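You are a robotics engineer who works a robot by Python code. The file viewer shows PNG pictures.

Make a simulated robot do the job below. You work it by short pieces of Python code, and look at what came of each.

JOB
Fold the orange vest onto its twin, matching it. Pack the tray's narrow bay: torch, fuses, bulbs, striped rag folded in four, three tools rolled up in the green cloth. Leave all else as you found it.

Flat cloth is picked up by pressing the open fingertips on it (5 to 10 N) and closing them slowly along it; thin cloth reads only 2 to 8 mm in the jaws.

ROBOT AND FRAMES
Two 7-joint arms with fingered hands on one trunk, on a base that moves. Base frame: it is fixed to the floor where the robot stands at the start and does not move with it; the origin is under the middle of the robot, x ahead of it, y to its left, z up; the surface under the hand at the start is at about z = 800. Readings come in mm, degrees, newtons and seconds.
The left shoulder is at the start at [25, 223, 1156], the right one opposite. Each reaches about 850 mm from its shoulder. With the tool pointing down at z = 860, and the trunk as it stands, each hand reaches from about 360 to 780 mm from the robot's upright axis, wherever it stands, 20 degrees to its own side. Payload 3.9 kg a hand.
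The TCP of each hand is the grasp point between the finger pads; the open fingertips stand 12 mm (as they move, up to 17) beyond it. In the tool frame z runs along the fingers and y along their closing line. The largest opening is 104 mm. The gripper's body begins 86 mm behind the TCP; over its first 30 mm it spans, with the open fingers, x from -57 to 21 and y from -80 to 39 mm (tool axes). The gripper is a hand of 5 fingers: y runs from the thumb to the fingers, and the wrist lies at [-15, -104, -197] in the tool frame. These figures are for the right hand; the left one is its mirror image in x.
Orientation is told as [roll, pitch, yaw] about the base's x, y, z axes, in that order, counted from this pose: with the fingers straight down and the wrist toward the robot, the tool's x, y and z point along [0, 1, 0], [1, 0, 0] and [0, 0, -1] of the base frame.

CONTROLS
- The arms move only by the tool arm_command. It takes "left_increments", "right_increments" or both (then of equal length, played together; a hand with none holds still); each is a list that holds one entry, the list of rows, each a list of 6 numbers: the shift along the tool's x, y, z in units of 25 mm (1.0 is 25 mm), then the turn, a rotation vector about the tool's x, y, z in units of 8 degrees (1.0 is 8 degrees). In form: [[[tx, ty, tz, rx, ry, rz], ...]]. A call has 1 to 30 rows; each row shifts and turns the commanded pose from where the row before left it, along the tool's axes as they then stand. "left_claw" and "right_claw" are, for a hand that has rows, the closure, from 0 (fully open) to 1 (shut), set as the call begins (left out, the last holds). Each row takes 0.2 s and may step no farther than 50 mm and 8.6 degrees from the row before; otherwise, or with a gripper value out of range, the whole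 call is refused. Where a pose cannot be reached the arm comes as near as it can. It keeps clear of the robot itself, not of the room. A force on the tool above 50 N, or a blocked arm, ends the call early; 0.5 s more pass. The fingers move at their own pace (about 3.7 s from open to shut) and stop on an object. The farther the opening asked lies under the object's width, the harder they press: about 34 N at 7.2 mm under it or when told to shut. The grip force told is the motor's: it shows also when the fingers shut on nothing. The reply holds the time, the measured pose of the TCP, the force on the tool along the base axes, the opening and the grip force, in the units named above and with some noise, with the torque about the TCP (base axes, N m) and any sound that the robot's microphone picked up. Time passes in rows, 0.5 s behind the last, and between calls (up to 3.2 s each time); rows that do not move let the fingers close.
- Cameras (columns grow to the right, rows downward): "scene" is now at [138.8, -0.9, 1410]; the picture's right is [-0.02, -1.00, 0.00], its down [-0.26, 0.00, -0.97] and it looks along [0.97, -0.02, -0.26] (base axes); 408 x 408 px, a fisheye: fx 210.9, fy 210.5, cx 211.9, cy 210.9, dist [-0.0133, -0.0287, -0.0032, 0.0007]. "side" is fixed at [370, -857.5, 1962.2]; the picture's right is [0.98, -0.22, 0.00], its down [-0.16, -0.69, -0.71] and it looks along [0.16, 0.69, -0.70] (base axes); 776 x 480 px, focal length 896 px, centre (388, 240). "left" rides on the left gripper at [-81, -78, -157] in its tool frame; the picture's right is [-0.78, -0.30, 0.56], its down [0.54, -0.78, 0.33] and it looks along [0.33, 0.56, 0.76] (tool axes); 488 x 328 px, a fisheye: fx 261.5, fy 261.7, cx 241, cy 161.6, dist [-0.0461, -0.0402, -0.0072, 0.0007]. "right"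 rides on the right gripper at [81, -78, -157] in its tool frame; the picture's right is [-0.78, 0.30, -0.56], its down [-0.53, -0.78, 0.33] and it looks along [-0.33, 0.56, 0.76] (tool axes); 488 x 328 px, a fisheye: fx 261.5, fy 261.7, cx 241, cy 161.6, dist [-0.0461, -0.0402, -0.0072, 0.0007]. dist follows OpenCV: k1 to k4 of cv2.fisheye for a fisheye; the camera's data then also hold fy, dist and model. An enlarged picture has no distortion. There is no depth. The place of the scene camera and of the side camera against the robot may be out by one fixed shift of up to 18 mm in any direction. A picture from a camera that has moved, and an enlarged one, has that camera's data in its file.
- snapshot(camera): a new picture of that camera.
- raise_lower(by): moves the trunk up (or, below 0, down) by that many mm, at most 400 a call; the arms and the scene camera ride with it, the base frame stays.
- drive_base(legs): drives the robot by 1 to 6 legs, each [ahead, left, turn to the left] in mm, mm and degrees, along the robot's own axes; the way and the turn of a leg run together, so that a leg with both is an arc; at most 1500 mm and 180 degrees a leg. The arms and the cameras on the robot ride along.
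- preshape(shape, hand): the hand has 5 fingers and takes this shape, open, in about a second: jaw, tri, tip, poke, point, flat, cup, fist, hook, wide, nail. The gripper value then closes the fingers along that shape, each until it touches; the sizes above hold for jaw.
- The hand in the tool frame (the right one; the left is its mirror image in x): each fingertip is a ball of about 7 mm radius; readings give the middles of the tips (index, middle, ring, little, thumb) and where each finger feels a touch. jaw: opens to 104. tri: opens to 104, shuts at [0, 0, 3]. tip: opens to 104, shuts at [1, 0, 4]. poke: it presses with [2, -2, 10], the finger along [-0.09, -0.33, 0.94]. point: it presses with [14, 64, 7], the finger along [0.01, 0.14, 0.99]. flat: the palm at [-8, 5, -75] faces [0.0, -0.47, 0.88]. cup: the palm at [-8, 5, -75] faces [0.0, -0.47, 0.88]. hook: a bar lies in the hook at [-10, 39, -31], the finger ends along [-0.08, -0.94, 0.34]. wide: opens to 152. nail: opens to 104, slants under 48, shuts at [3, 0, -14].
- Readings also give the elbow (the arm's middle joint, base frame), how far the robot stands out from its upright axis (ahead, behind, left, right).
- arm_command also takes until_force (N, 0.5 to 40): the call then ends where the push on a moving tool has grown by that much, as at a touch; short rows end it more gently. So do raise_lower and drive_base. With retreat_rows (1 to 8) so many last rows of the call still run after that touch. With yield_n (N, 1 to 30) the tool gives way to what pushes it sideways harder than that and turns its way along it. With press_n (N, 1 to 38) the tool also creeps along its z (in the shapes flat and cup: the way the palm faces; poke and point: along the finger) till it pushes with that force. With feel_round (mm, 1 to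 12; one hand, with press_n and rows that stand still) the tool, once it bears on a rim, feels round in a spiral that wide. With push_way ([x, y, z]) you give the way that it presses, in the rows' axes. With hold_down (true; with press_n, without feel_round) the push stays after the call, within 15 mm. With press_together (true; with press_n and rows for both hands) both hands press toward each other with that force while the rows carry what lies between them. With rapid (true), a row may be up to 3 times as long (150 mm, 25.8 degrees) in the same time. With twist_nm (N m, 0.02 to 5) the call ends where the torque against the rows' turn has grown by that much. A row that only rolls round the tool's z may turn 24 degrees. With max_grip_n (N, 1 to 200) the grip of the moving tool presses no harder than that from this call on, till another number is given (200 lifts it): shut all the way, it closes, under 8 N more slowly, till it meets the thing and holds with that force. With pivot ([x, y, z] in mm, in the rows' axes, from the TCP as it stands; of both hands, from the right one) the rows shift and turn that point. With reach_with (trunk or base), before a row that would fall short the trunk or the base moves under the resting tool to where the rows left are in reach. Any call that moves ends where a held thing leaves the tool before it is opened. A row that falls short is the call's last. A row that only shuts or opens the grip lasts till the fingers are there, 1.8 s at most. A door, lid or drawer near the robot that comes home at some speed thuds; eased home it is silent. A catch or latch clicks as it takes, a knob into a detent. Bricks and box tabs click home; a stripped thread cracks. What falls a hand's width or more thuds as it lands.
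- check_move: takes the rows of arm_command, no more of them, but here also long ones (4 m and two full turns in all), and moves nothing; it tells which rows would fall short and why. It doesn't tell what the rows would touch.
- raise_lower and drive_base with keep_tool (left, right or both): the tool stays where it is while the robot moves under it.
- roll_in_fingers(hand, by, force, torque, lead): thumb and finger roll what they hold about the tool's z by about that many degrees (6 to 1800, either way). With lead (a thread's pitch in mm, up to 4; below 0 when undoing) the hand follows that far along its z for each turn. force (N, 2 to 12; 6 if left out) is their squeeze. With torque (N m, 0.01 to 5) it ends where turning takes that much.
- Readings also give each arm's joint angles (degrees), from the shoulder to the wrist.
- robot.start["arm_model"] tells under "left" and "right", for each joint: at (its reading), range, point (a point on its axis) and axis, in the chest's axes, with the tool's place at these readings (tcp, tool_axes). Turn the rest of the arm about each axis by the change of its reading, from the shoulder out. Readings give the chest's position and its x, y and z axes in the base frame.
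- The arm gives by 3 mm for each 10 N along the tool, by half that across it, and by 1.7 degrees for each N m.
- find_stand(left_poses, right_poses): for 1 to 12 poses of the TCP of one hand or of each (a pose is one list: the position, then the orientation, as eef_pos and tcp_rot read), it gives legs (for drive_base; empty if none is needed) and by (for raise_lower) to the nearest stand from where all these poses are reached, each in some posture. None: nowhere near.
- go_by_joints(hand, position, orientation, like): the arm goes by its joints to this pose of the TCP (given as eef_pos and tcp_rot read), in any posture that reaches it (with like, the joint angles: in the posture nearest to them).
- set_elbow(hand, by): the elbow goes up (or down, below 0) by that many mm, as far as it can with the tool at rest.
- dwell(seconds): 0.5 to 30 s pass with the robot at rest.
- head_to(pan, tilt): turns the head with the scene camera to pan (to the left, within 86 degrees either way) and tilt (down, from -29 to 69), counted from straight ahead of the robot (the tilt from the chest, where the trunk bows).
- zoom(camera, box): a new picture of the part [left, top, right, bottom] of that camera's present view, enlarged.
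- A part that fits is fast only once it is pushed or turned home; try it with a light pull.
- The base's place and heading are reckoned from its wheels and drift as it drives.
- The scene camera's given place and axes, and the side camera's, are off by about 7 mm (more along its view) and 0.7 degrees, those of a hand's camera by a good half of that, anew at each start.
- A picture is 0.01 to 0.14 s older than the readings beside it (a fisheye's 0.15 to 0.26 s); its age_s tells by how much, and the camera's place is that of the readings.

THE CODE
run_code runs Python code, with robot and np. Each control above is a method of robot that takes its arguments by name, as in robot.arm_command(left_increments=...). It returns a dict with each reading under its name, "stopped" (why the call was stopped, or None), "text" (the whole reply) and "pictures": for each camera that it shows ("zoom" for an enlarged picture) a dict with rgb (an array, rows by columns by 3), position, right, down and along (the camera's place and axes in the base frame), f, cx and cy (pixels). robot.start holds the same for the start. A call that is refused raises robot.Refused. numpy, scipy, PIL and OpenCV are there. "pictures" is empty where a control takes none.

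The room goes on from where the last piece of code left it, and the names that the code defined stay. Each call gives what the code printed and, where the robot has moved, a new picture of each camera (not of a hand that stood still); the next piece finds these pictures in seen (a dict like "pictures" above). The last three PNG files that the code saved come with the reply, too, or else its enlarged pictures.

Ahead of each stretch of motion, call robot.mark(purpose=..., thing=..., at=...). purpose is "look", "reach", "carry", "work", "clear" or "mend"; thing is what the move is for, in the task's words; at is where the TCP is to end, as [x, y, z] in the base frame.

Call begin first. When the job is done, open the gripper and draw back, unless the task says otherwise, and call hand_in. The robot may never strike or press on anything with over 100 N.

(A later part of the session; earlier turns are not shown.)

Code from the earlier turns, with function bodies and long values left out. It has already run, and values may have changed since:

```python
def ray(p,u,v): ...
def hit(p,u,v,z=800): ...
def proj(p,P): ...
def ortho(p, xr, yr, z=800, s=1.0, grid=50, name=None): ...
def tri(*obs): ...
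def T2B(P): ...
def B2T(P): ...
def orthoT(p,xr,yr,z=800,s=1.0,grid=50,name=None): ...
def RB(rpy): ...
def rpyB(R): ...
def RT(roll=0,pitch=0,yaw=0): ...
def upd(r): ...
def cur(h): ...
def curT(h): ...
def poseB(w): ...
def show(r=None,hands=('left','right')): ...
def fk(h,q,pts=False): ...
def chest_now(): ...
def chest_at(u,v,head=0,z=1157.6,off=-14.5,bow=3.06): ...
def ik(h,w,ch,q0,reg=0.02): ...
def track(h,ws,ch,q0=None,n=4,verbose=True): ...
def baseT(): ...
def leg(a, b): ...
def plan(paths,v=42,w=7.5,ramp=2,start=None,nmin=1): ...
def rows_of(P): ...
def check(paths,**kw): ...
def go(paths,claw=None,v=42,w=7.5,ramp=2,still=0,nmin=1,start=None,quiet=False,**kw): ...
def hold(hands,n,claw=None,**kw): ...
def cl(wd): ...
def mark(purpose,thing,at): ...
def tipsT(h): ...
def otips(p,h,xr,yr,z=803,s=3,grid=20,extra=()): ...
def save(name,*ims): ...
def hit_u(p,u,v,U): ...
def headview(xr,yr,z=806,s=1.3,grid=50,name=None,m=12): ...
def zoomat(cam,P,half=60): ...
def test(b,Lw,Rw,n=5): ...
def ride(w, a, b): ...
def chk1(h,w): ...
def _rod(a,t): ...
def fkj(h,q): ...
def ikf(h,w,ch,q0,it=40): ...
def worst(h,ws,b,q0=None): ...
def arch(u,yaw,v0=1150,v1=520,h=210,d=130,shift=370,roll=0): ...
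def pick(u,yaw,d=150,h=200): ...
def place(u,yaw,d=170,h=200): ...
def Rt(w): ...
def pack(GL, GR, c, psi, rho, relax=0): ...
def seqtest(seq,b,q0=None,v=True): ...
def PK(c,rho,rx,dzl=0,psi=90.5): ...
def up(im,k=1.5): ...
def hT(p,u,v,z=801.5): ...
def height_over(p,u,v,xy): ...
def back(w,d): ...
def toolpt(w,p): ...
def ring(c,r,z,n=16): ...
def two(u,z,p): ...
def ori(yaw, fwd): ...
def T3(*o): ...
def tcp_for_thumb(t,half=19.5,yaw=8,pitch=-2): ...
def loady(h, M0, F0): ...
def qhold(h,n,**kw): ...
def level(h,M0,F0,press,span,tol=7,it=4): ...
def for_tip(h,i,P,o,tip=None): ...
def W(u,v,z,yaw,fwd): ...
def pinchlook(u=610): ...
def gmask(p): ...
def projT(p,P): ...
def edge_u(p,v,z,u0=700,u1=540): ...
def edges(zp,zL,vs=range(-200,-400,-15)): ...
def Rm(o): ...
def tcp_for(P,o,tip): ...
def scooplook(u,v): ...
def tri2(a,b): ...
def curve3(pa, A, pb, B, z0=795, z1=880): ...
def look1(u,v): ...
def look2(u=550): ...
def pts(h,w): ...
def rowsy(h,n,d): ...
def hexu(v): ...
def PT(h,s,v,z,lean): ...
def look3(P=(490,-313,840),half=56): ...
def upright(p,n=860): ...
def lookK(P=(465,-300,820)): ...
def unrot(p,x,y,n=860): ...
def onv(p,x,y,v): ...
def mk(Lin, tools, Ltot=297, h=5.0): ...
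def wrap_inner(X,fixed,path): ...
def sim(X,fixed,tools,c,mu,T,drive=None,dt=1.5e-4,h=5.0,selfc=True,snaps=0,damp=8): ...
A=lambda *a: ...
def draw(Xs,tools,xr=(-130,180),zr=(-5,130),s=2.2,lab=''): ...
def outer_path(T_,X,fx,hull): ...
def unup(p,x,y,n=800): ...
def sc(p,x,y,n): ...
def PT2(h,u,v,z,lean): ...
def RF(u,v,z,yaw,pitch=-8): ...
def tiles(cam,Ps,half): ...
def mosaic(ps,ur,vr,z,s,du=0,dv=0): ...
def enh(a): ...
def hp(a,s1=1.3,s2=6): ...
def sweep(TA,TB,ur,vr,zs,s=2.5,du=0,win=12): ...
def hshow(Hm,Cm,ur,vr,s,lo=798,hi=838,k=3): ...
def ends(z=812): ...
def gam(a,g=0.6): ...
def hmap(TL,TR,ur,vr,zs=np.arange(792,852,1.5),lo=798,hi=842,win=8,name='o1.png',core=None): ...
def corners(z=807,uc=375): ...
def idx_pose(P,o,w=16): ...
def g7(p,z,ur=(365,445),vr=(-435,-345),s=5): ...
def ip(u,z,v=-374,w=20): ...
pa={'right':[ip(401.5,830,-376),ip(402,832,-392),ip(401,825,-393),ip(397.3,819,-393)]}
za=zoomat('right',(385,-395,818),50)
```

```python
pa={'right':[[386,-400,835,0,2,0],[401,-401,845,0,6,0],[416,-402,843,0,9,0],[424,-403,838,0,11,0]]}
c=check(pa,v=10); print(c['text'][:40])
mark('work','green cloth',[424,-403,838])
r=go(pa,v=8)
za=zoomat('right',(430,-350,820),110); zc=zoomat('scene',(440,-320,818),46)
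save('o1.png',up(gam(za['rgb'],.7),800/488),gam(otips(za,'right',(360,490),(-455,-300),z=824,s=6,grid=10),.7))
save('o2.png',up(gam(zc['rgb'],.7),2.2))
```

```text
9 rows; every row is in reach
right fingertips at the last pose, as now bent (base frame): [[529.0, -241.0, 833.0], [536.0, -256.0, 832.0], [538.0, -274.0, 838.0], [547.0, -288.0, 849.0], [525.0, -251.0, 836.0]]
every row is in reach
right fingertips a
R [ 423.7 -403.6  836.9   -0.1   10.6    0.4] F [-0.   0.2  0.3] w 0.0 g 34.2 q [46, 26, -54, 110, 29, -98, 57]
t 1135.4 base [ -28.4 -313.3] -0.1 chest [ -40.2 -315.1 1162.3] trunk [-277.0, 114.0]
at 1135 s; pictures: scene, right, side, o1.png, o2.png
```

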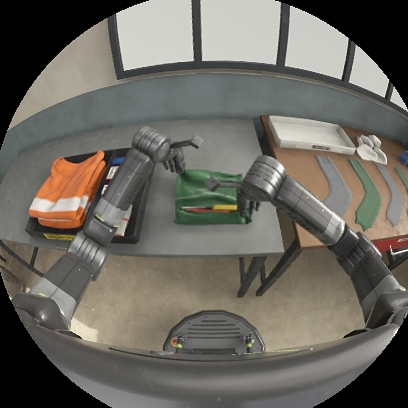

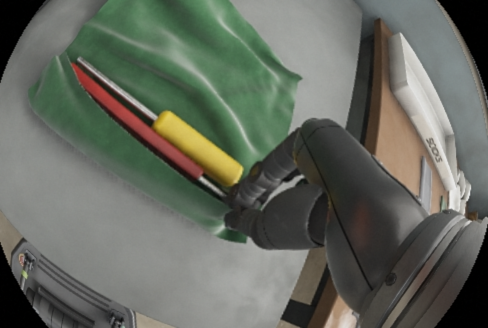

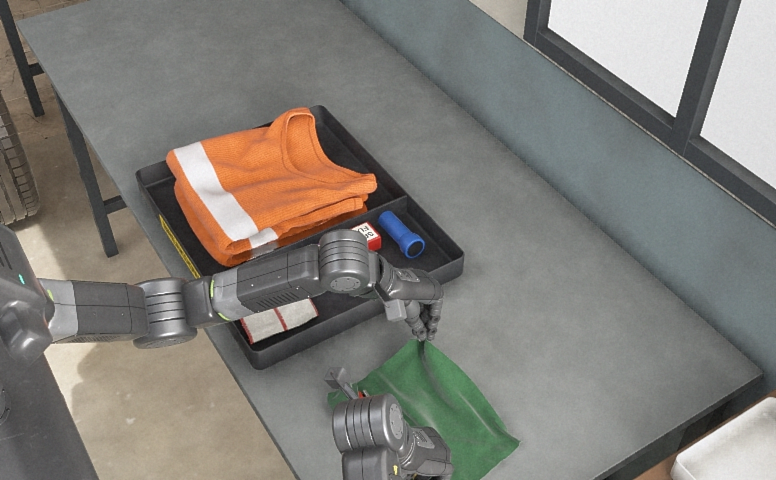

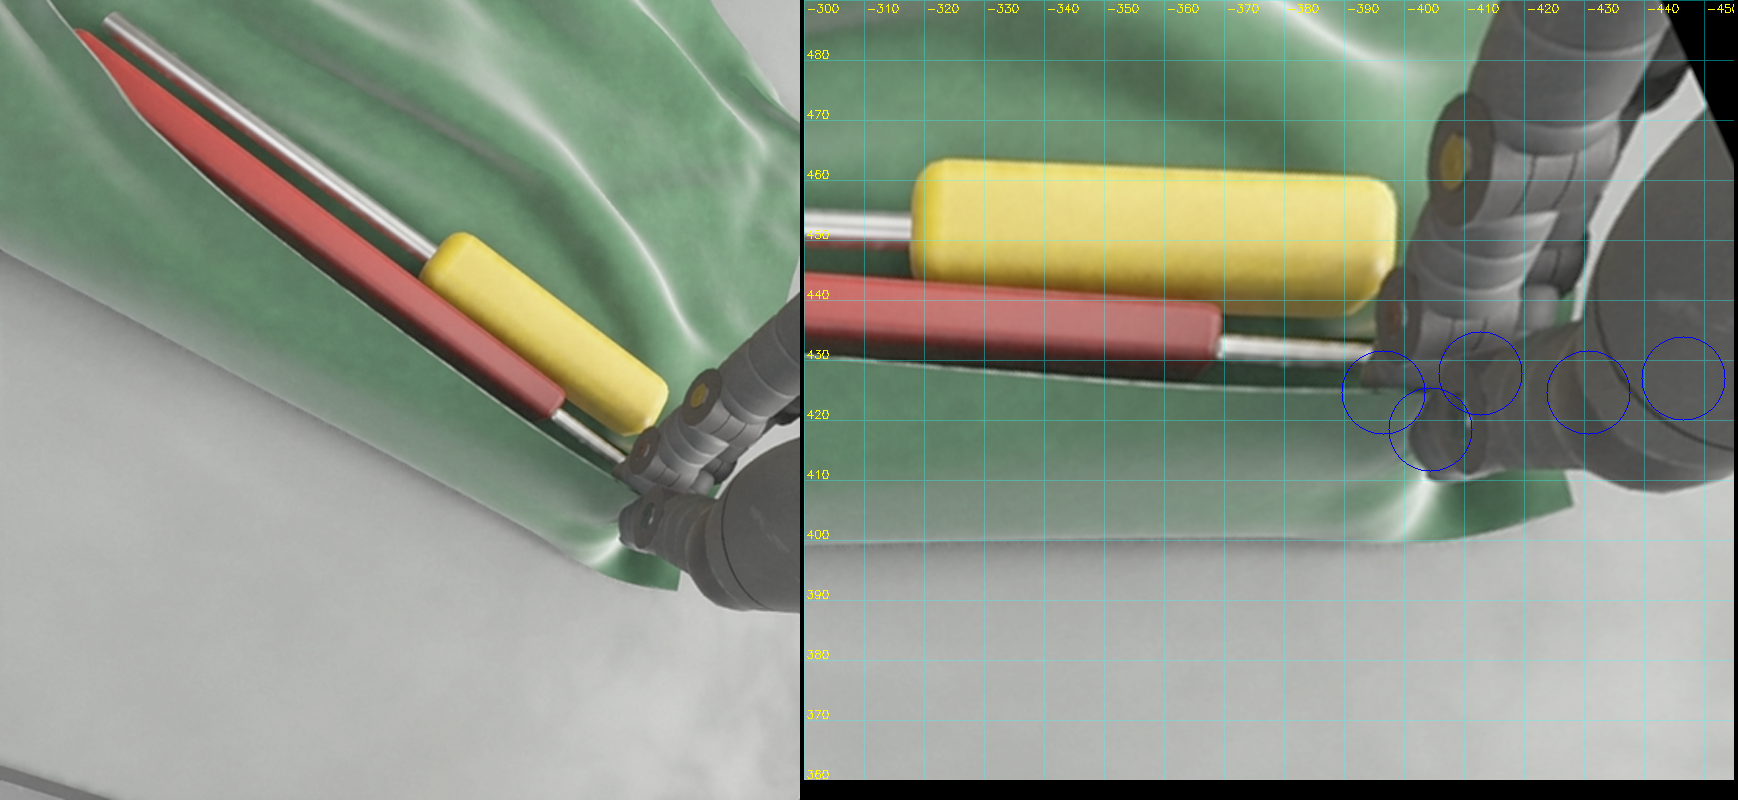

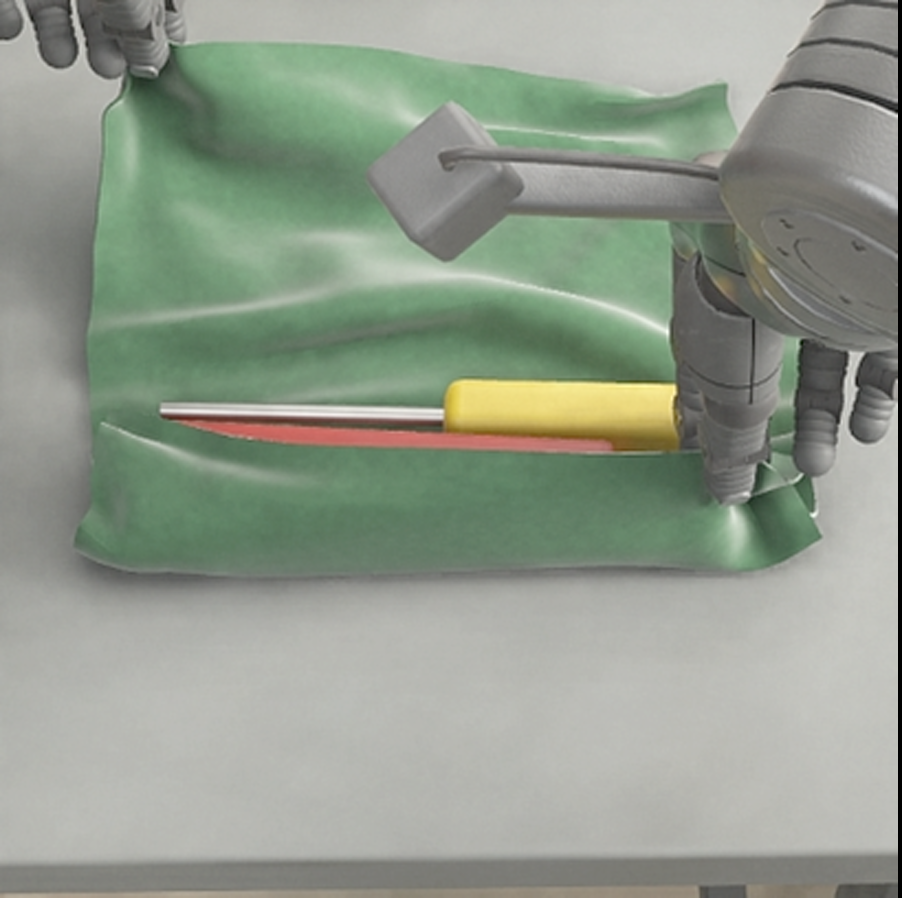

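```python
r=go({'right':[[428,-405,836,0,11,0]]},v=4,quiet=True)
mark('clear','green cloth',[455,-408,846])
r=go({'right':[[431,-405,837,0,10,0]]},claw={'right':cl(14)},v=3,still=2)
pa={'right':[[442,-407,840,0,5,0],[462,-409,843,0,0,0],[520,-410,862,2,-2,0],[585,-405,858,3,-3,0]]}
c=check(pa,v=16); print(c['text'][:40])
mark('reach','green cloth',[585,-405,858])
r=go(pa,claw={'right':cl(26)},v=14)
za=zoomat('right',(590,-400,812),70); zb=zoomat('left',(590,-400,812),36); zc=zoomat('scene',(480,-320,818),52)
save('o1.png',up(gam(za['rgb'],.7),800/488),up(gam(zb['rgb'],.7),800/488))
save('o2.png',up(gam(zc['rgb'],.7),2.2))
zs_=zoomat('side',(590,-400,812),36)
save('o3.png',*[g7(p,812,(555,635),(-445,-345),6) for p in (za,zb,zs_)])
print([np.round(B2T(np.array(p['position']))) for p in (za,zb)])
```

```text
R [ 430.4 -405.6  836.5    0.    10.2   -0.1] F [0.1 0.1 0.3] w 14.0 g 0.1 q [46, 26, -53, 109, 29, -98, 56]
t 1137.5 base [ -28.3 -313.3] -0.1 chest [ -40.2 -315.2 1162.3] trunk [-277.0, 114.0]
12 rows; every row is in reach
right fingertips at the last pose, as now bent (base frame): [[695.0, -188.0, 856.0], [701.0, -204.0, 855.0], [706.0, -220.0, 858.0], [713.0, -234.0, 869.0], [670.0, -202.0, 855.0]]
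every row is in reach
right fingertips a
R [ 585.1 -404.6  858.5    3.    -2.9    0. ] F [ 0.  -0.2  0.3] w 25.3 g 0.0 q [56, 20, -53, 84, 25, -76, 48]
t 1140.8 base [ -28.3 -313.3] -0.1 chest [ -39.6 -315.1 1162.3] trunk [-277.0, 114.0]
[array([ 499., -331., 1016.]), array([ 490., -278., 1033.])]
at 1141 s; pictures: scene, right, side, o1.png, o2.png, o3.png
```

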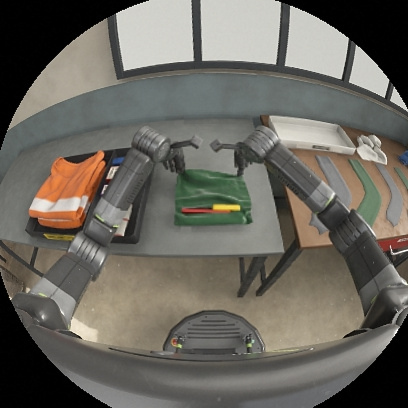

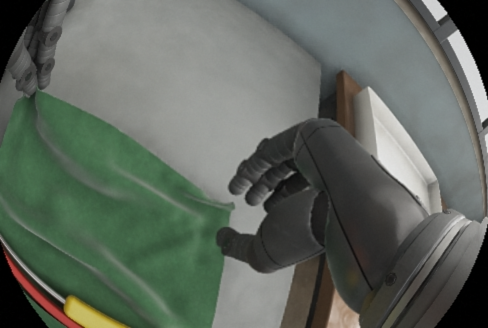

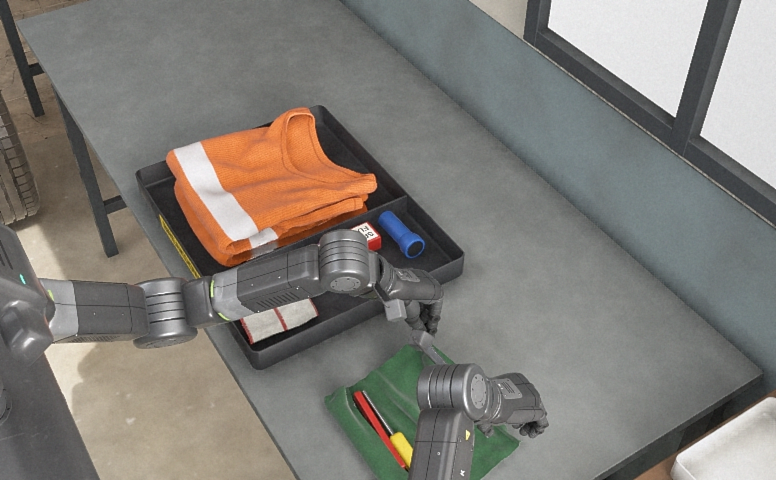

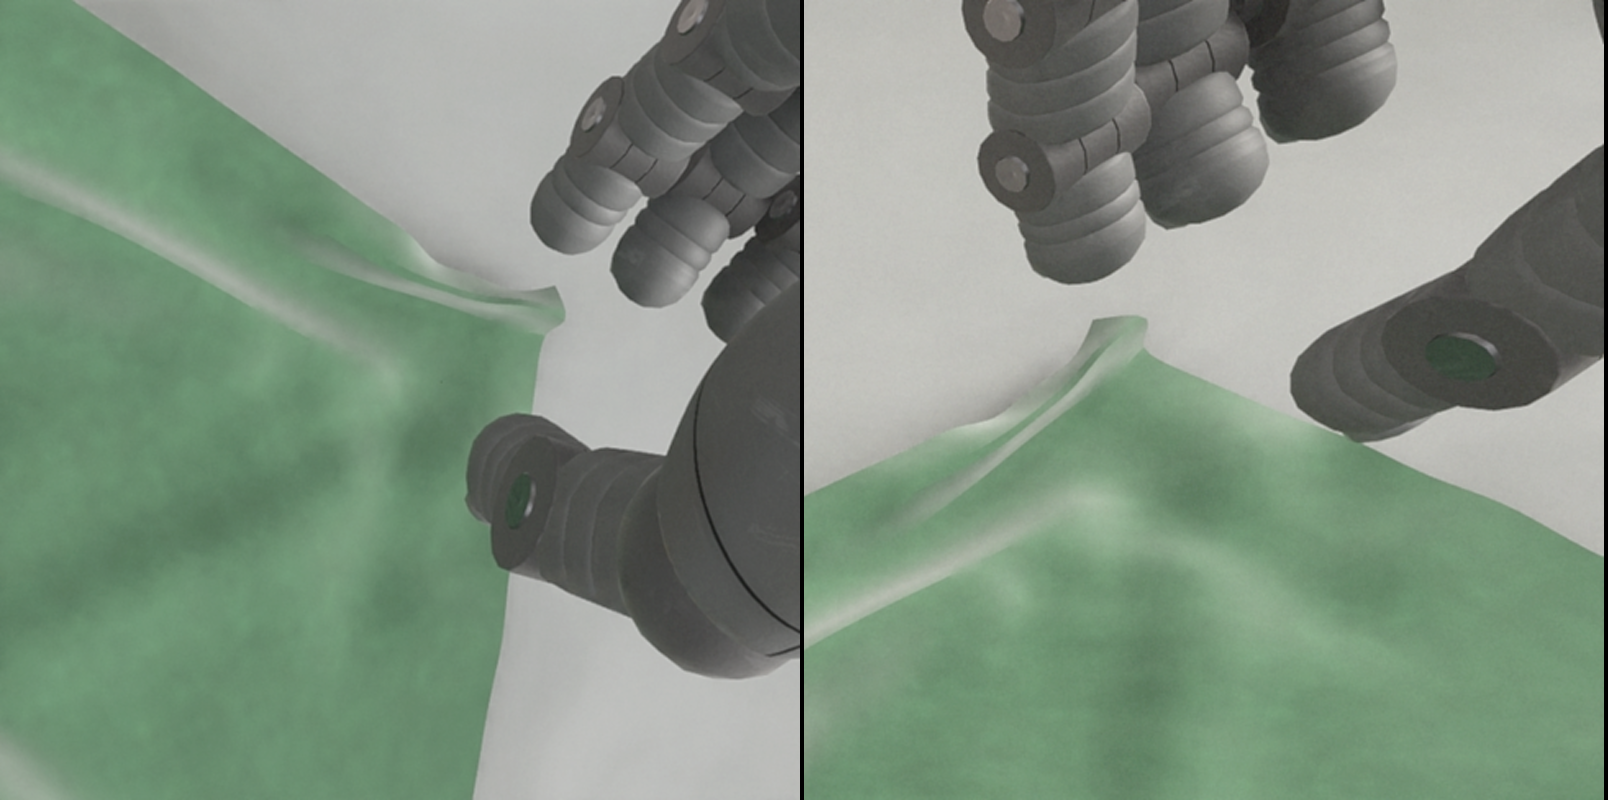

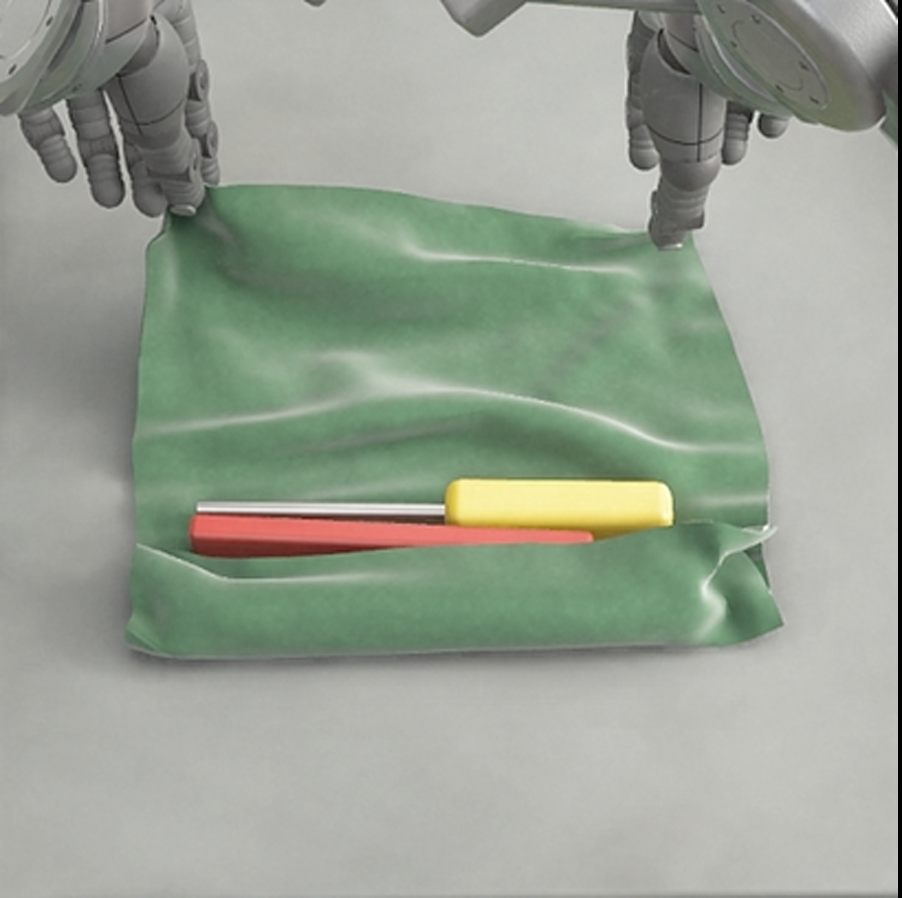

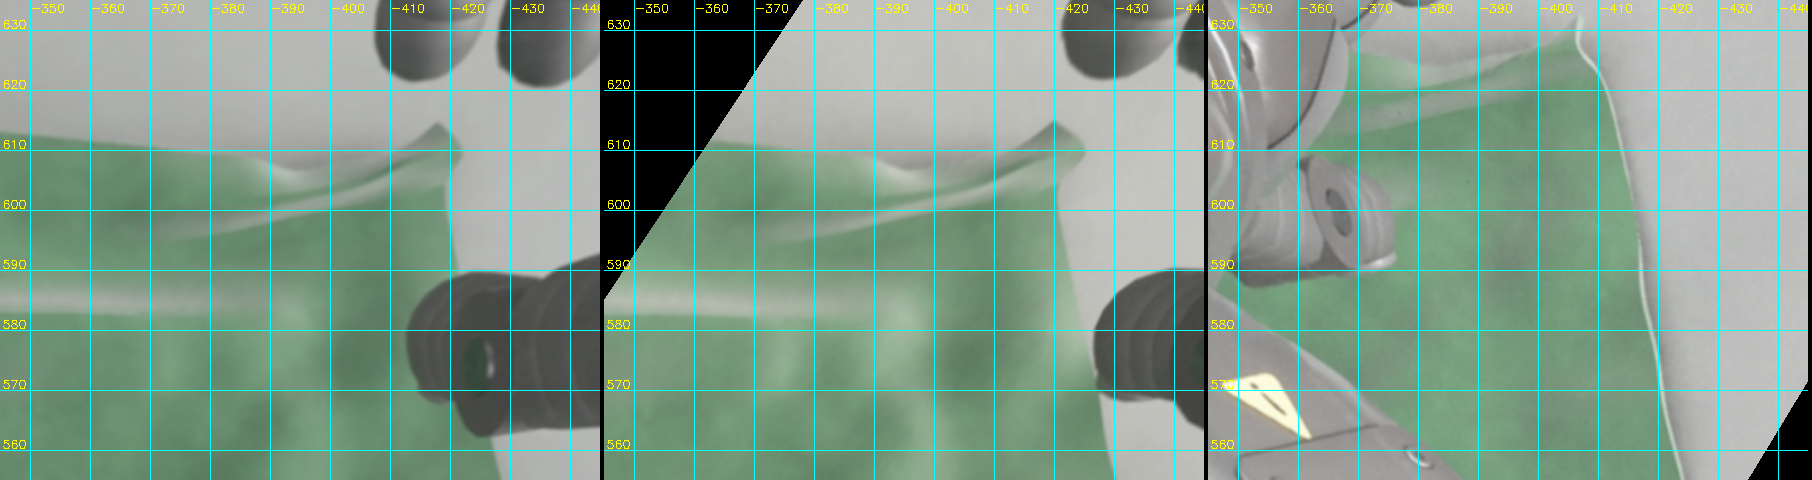

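```python
pa={'right':[[600,-402,835,2,-2,0],[603,-401,816,2,-2,0]]}
mark('reach','green cloth',[603,-401,812])
r=go(pa,v=12)
r=hold(['right'],4,press_n=5)
za=zoomat('right',(600,-400,812),50); zb=zoomat('left',(600,-400,812),26)
save('o1.png',up(gam(za['rgb'],.7),800/488),up(gam(zb['rgb'],.7),800/488))
print(np.round(tipsT('right'),1).tolist())
```

```text
R [ 603.2 -401.4  815.8    2.    -2.2   -0. ] F [ 0.1 -0.1  0.2] w 25.3 g 0.1 q [55, 16, -54, 74, 23, -69, 46]
t 1142.4 base [ -28.3 -313.3] -0.1 chest [ -39.6 -315.  1162.3] trunk [-277.0, 114.0]
R [ 603.8 -400.8  813.5    2.1   -2.3    0.1] F [-0.3 -0.4  5.4] w 25.5 g 0.0 q [55, 16, -54, 74, 23, -68, 46]
t 1143.3 base [ -28.4 -313.3] -0.1 chest [ -40.6 -315.  1162.5] trunk [-277.0, 114.0]
[[624.6, -394.5, 810.3], [623.7, -412.1, 809.9], [624.1, -428.7, 813.7], [625.5, -444.0, 824.7], [582.5, -400.3, 809.4]]
at 1143 s; pictures: scene, right, side, o1.png
```

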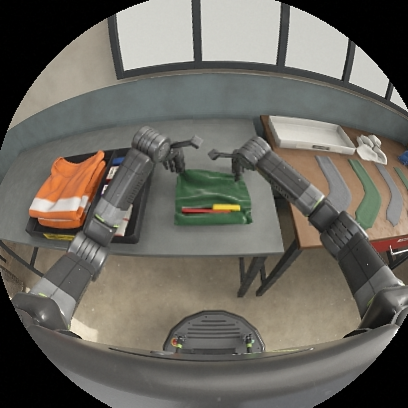

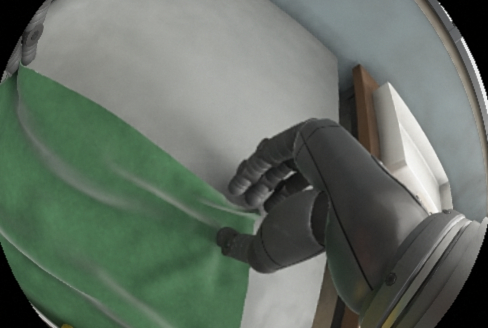

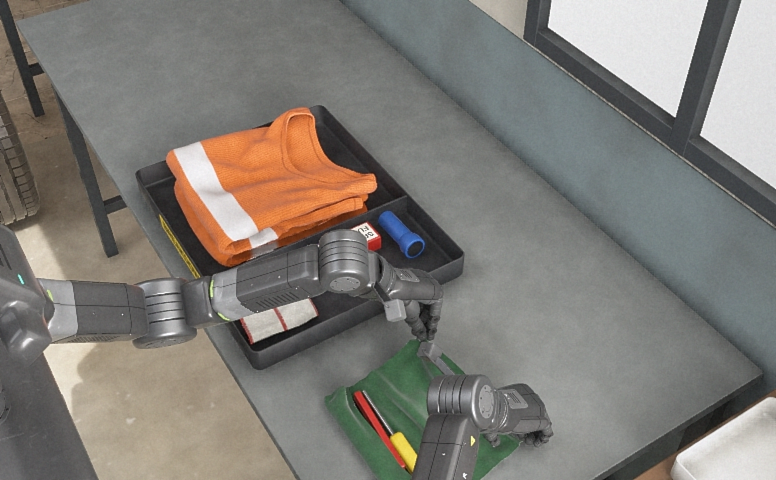

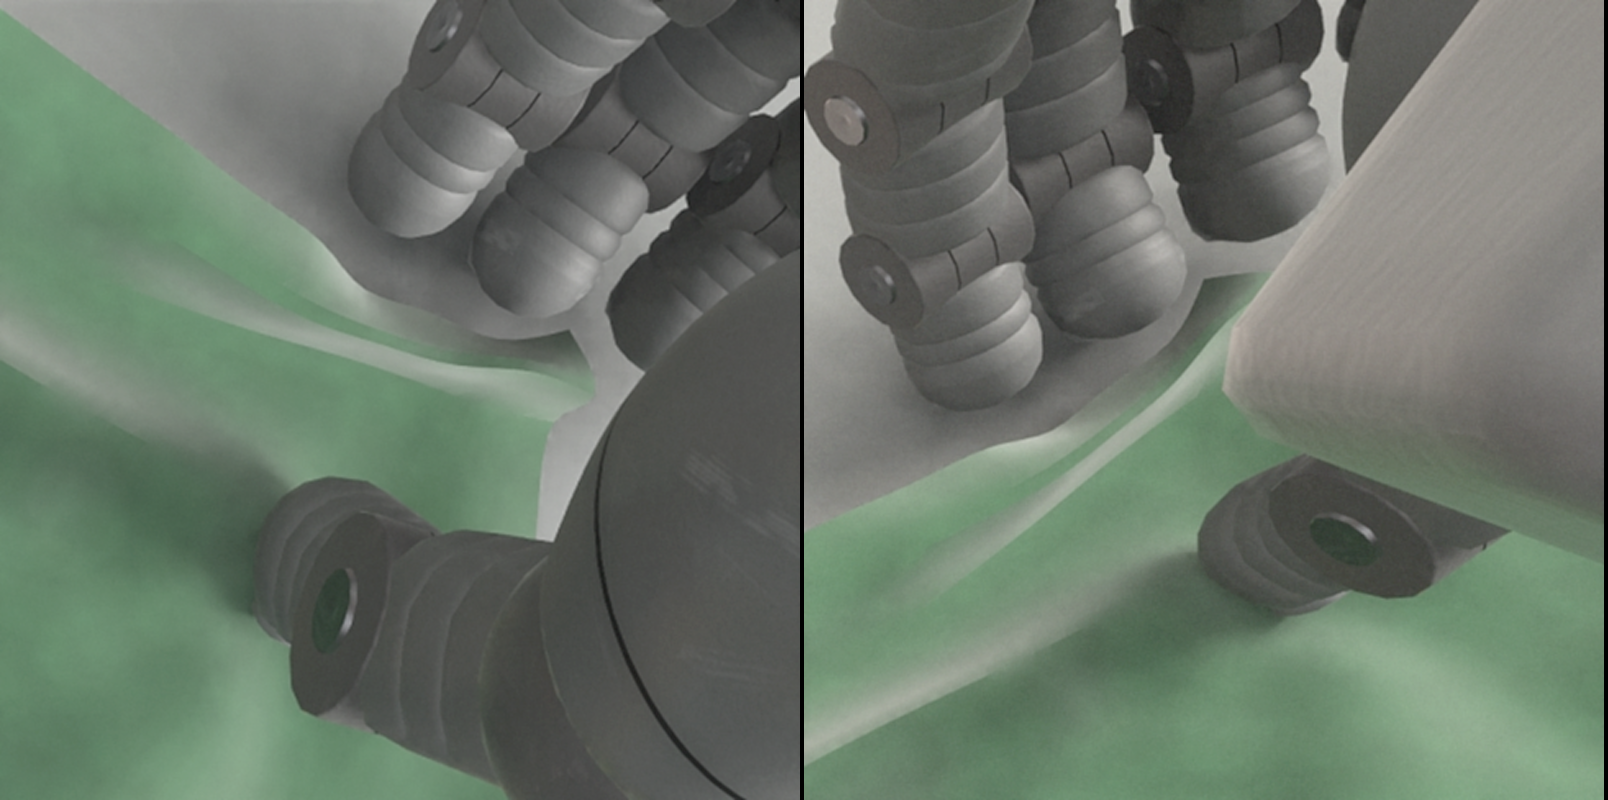

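```python
mark('work','green cloth',[603,-401,812])
r=hold(['right'],8,claw={'right':1.0},press_n=5)
za=zoomat('right',(600,-400,812),50); zb=zoomat('left',(600,-395,812),26)
save('o1.png',up(gam(za['rgb'],.7),800/488),up(gam(zb['rgb'],.7),800/488))
print(np.round(tipsT('right'),1).tolist())
```

```text
R [ 604.7 -401.2  812.7    2.1   -2.4    0. ] F [ 0.1 -0.6  4.2] w 0.0 g 33.8 q [55, 16, -54, 73, 23, -68, 46]
t 1147.2 base [ -28.4 -313.3] -0.1 chest [ -40.  -315.1 1162.4] trunk [-277.0, 114.0]
[[608.1, -394.1, 809.4], [603.1, -412.2, 809.7], [604.5, -428.6, 810.9], [606.5, -444.4, 822.7], [609.1, -402.2, 812.5]]
at 1148 s; pictures: scene, right, side, o1.png
```

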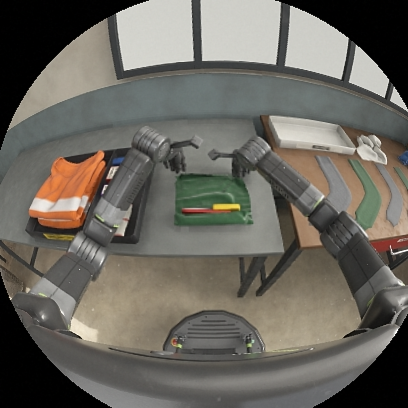

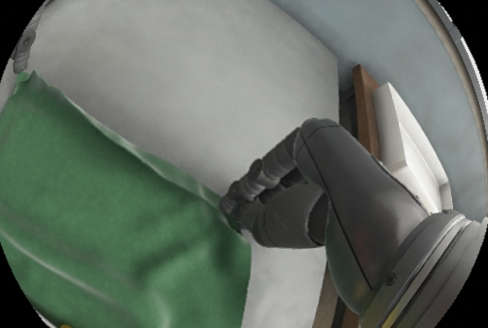

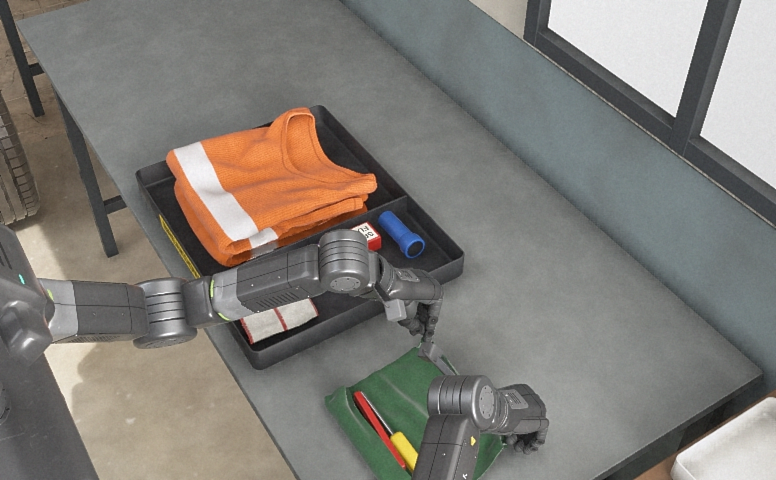

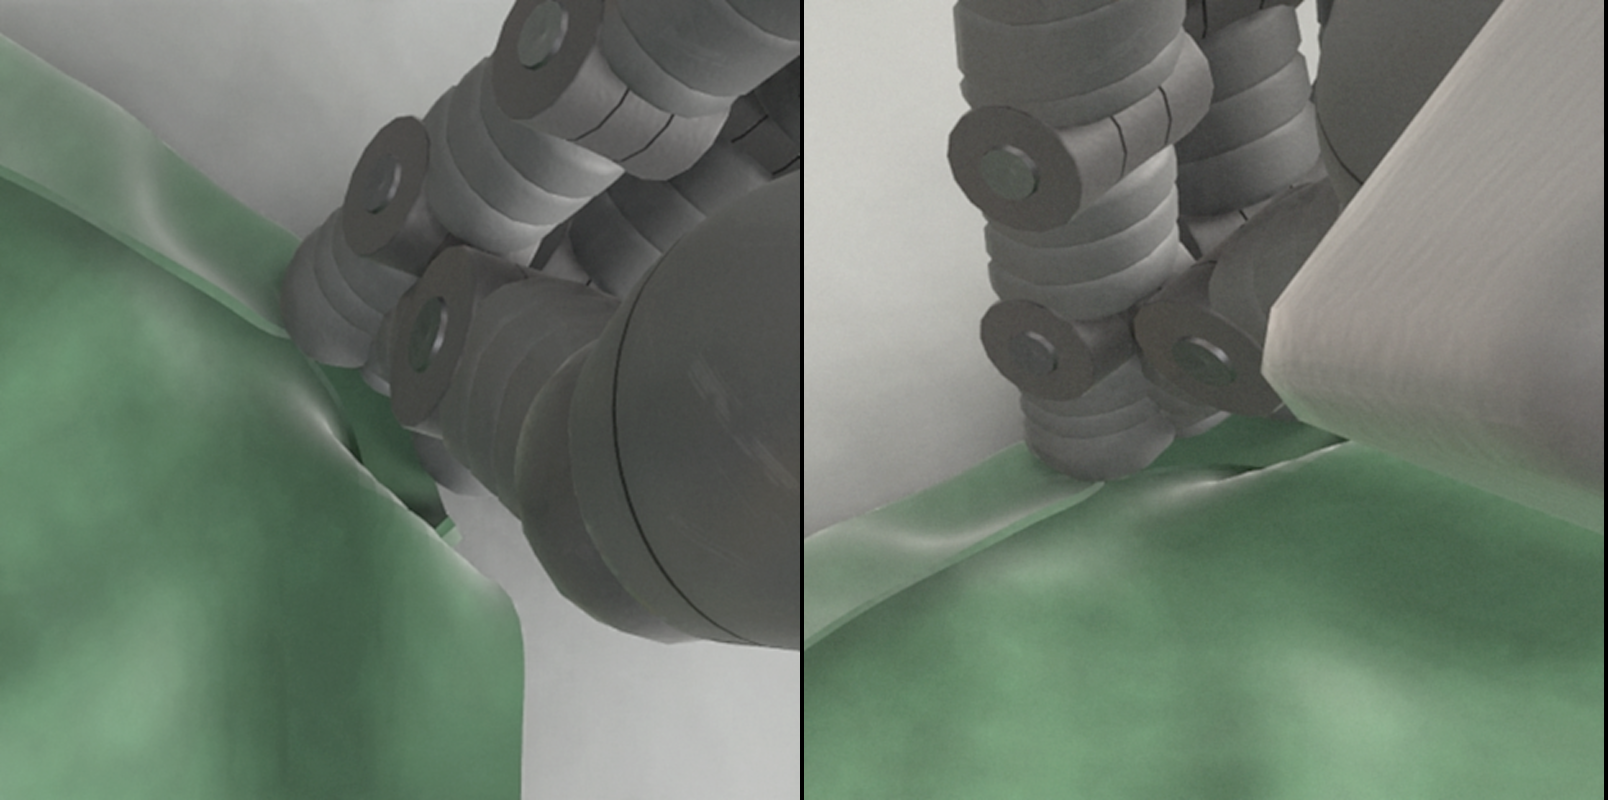

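```python
r=go({'right':[[598,-402,836,2,-2,0]]},v=7)
za=zoomat('right',(595,-400,815),55); zb=zoomat('left',(580,-230,850),60)
save('o1.png',up(gam(za['rgb'],.7),800/488),up(gam(zb['rgb'],.7),800/488))
zc=zoomat('scene',(500,-320,818),52); save('o2.png',up(gam(zc['rgb'],.7),2.2))
print(np.round(tipsT('left'),1).tolist()); show(r)
```

```text
R [ 597.  -402.2  834.1    1.8   -1.9    0. ] F [-0.1 -0.1  0.1] w 0.0 g 34.4 q [56, 17, -53, 77, 24, -72, 46]
t 1151.8 base [ -28.4 -313.3] -0.1 chest [ -39.6 -315.1 1162.3] trunk [-277.0, 114.0]
[[577.6, -223.1, 867.1], [574.6, -201.1, 865.7], [577.7, -185.4, 867.9], [579.6, -169.3, 879.5], [574.1, -210.9, 873.9]]
L [ 573.5 -213.6  871.1   -6.    -1.9   -0.1] F [ 0.5 -0.3  0.2] w 0.0 g 2.8 q [46, 14, -34, 88, 18, -82, 35]
R [ 597.  -402.2  834.1    1.8   -1.9    0. ] F [-0.1 -0.1  0.1] w 0.0 g 34.4 q [56, 17, -53, 77, 24, -72, 46]
t 1151.8 base [ -28.4 -313.3] -0.1 chest [ -39.6 -315.1 1162.3] trunk [-277.0, 114.0]
at 1152 s; pictures: scene, right, side, o1.png, o2.png
```

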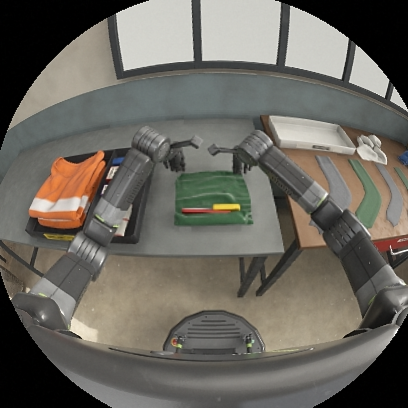

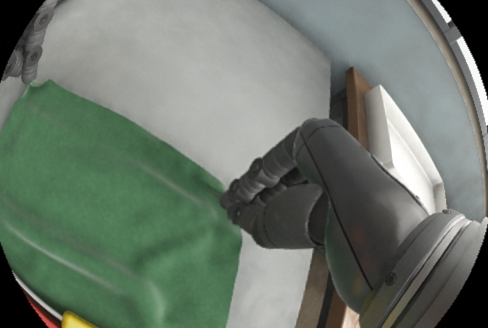

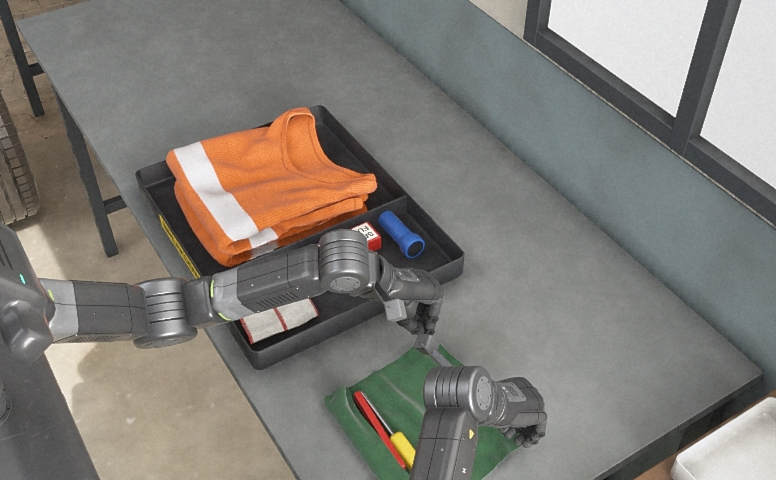

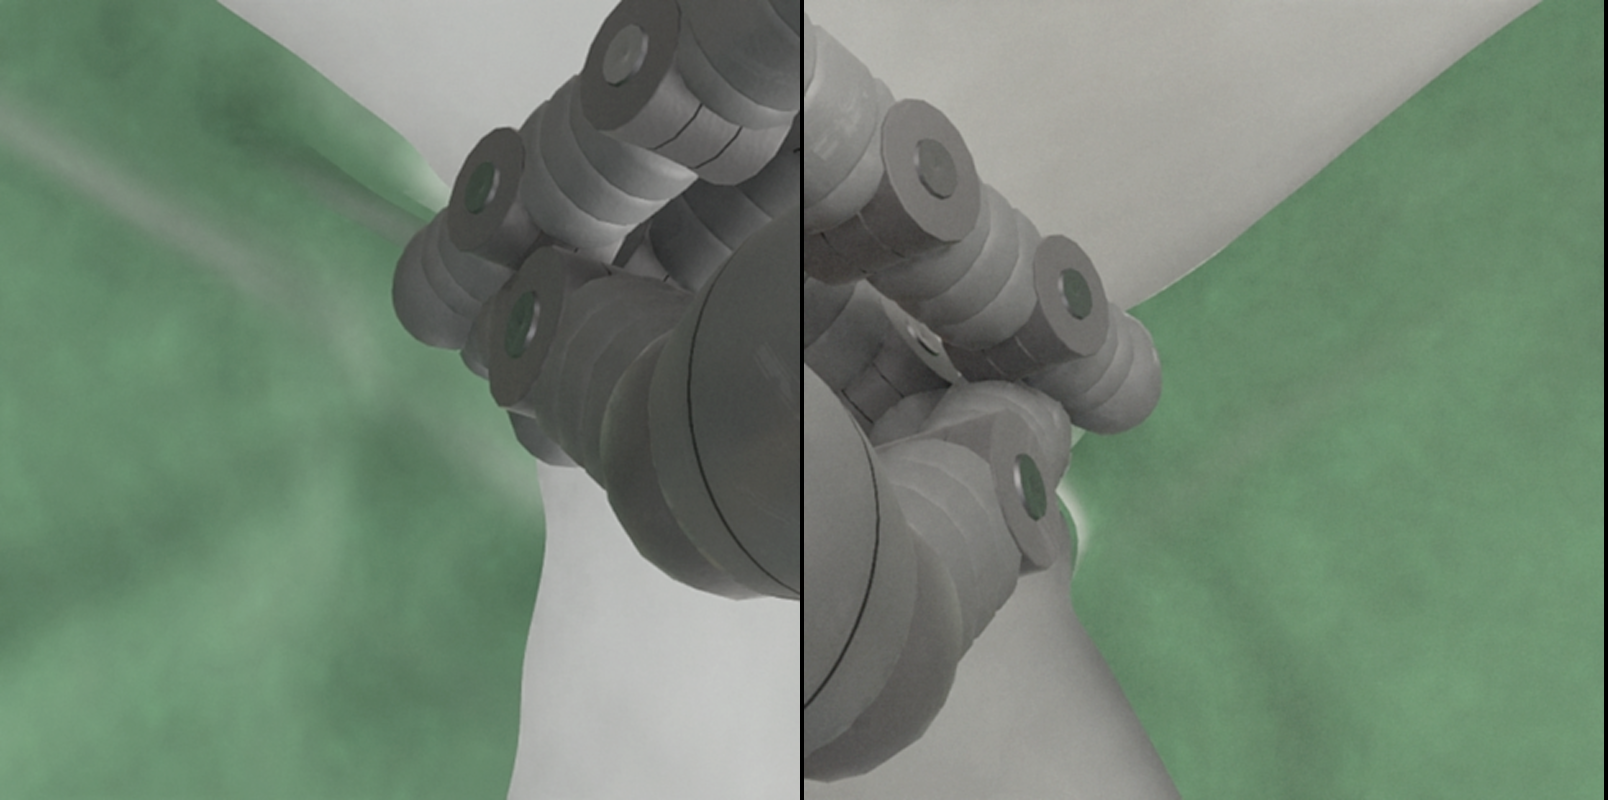

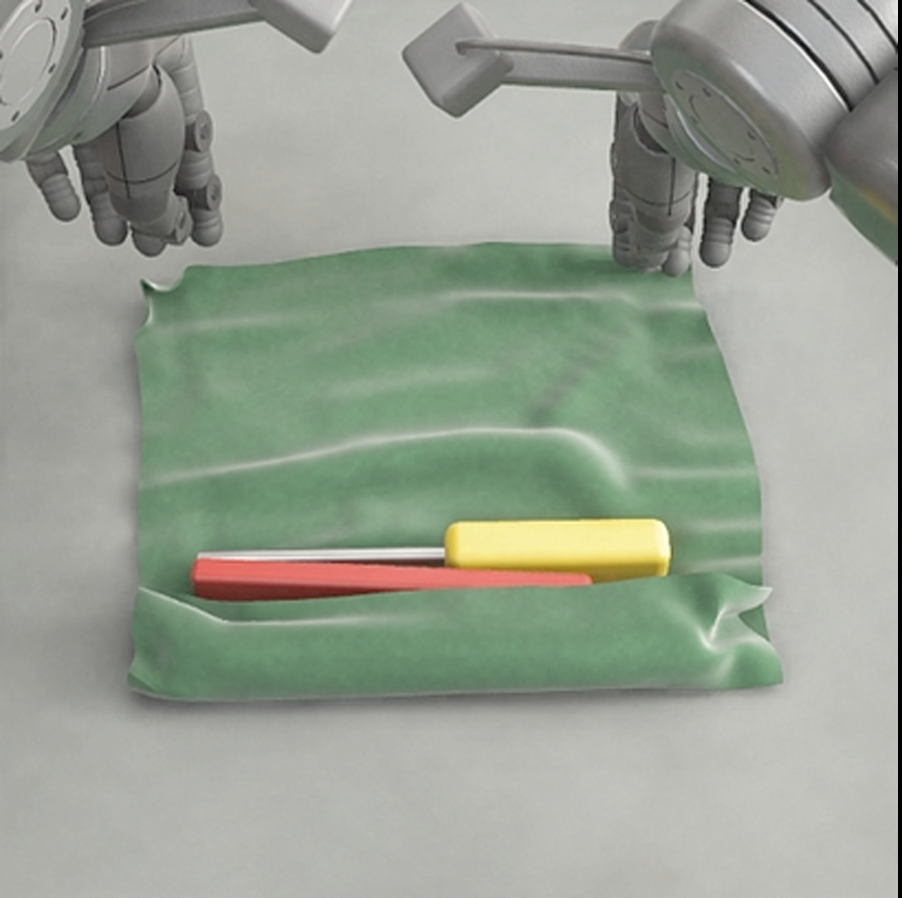

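```python
zl=zoomat('left',(570,-250,805),95); zr=zoomat('right',(580,-375,805),95); zc=zoomat('scene',(520,-320,805),52)
a=orthoT(zl,(500,640),(-310,-170),z=803,s=5,grid=20); b=orthoT(zr,(500,640),(-450,-310),z=803,s=5,grid=20)
save('o1.png',gam(a,.7),gam(b,.7))
save('o2.png',gam(orthoT(zc,(380,640),(-460,-170),z=803,s=3.5,grid=20),.7))
```

```text
at 1152 s; pictures: o1.png, o2.png
```

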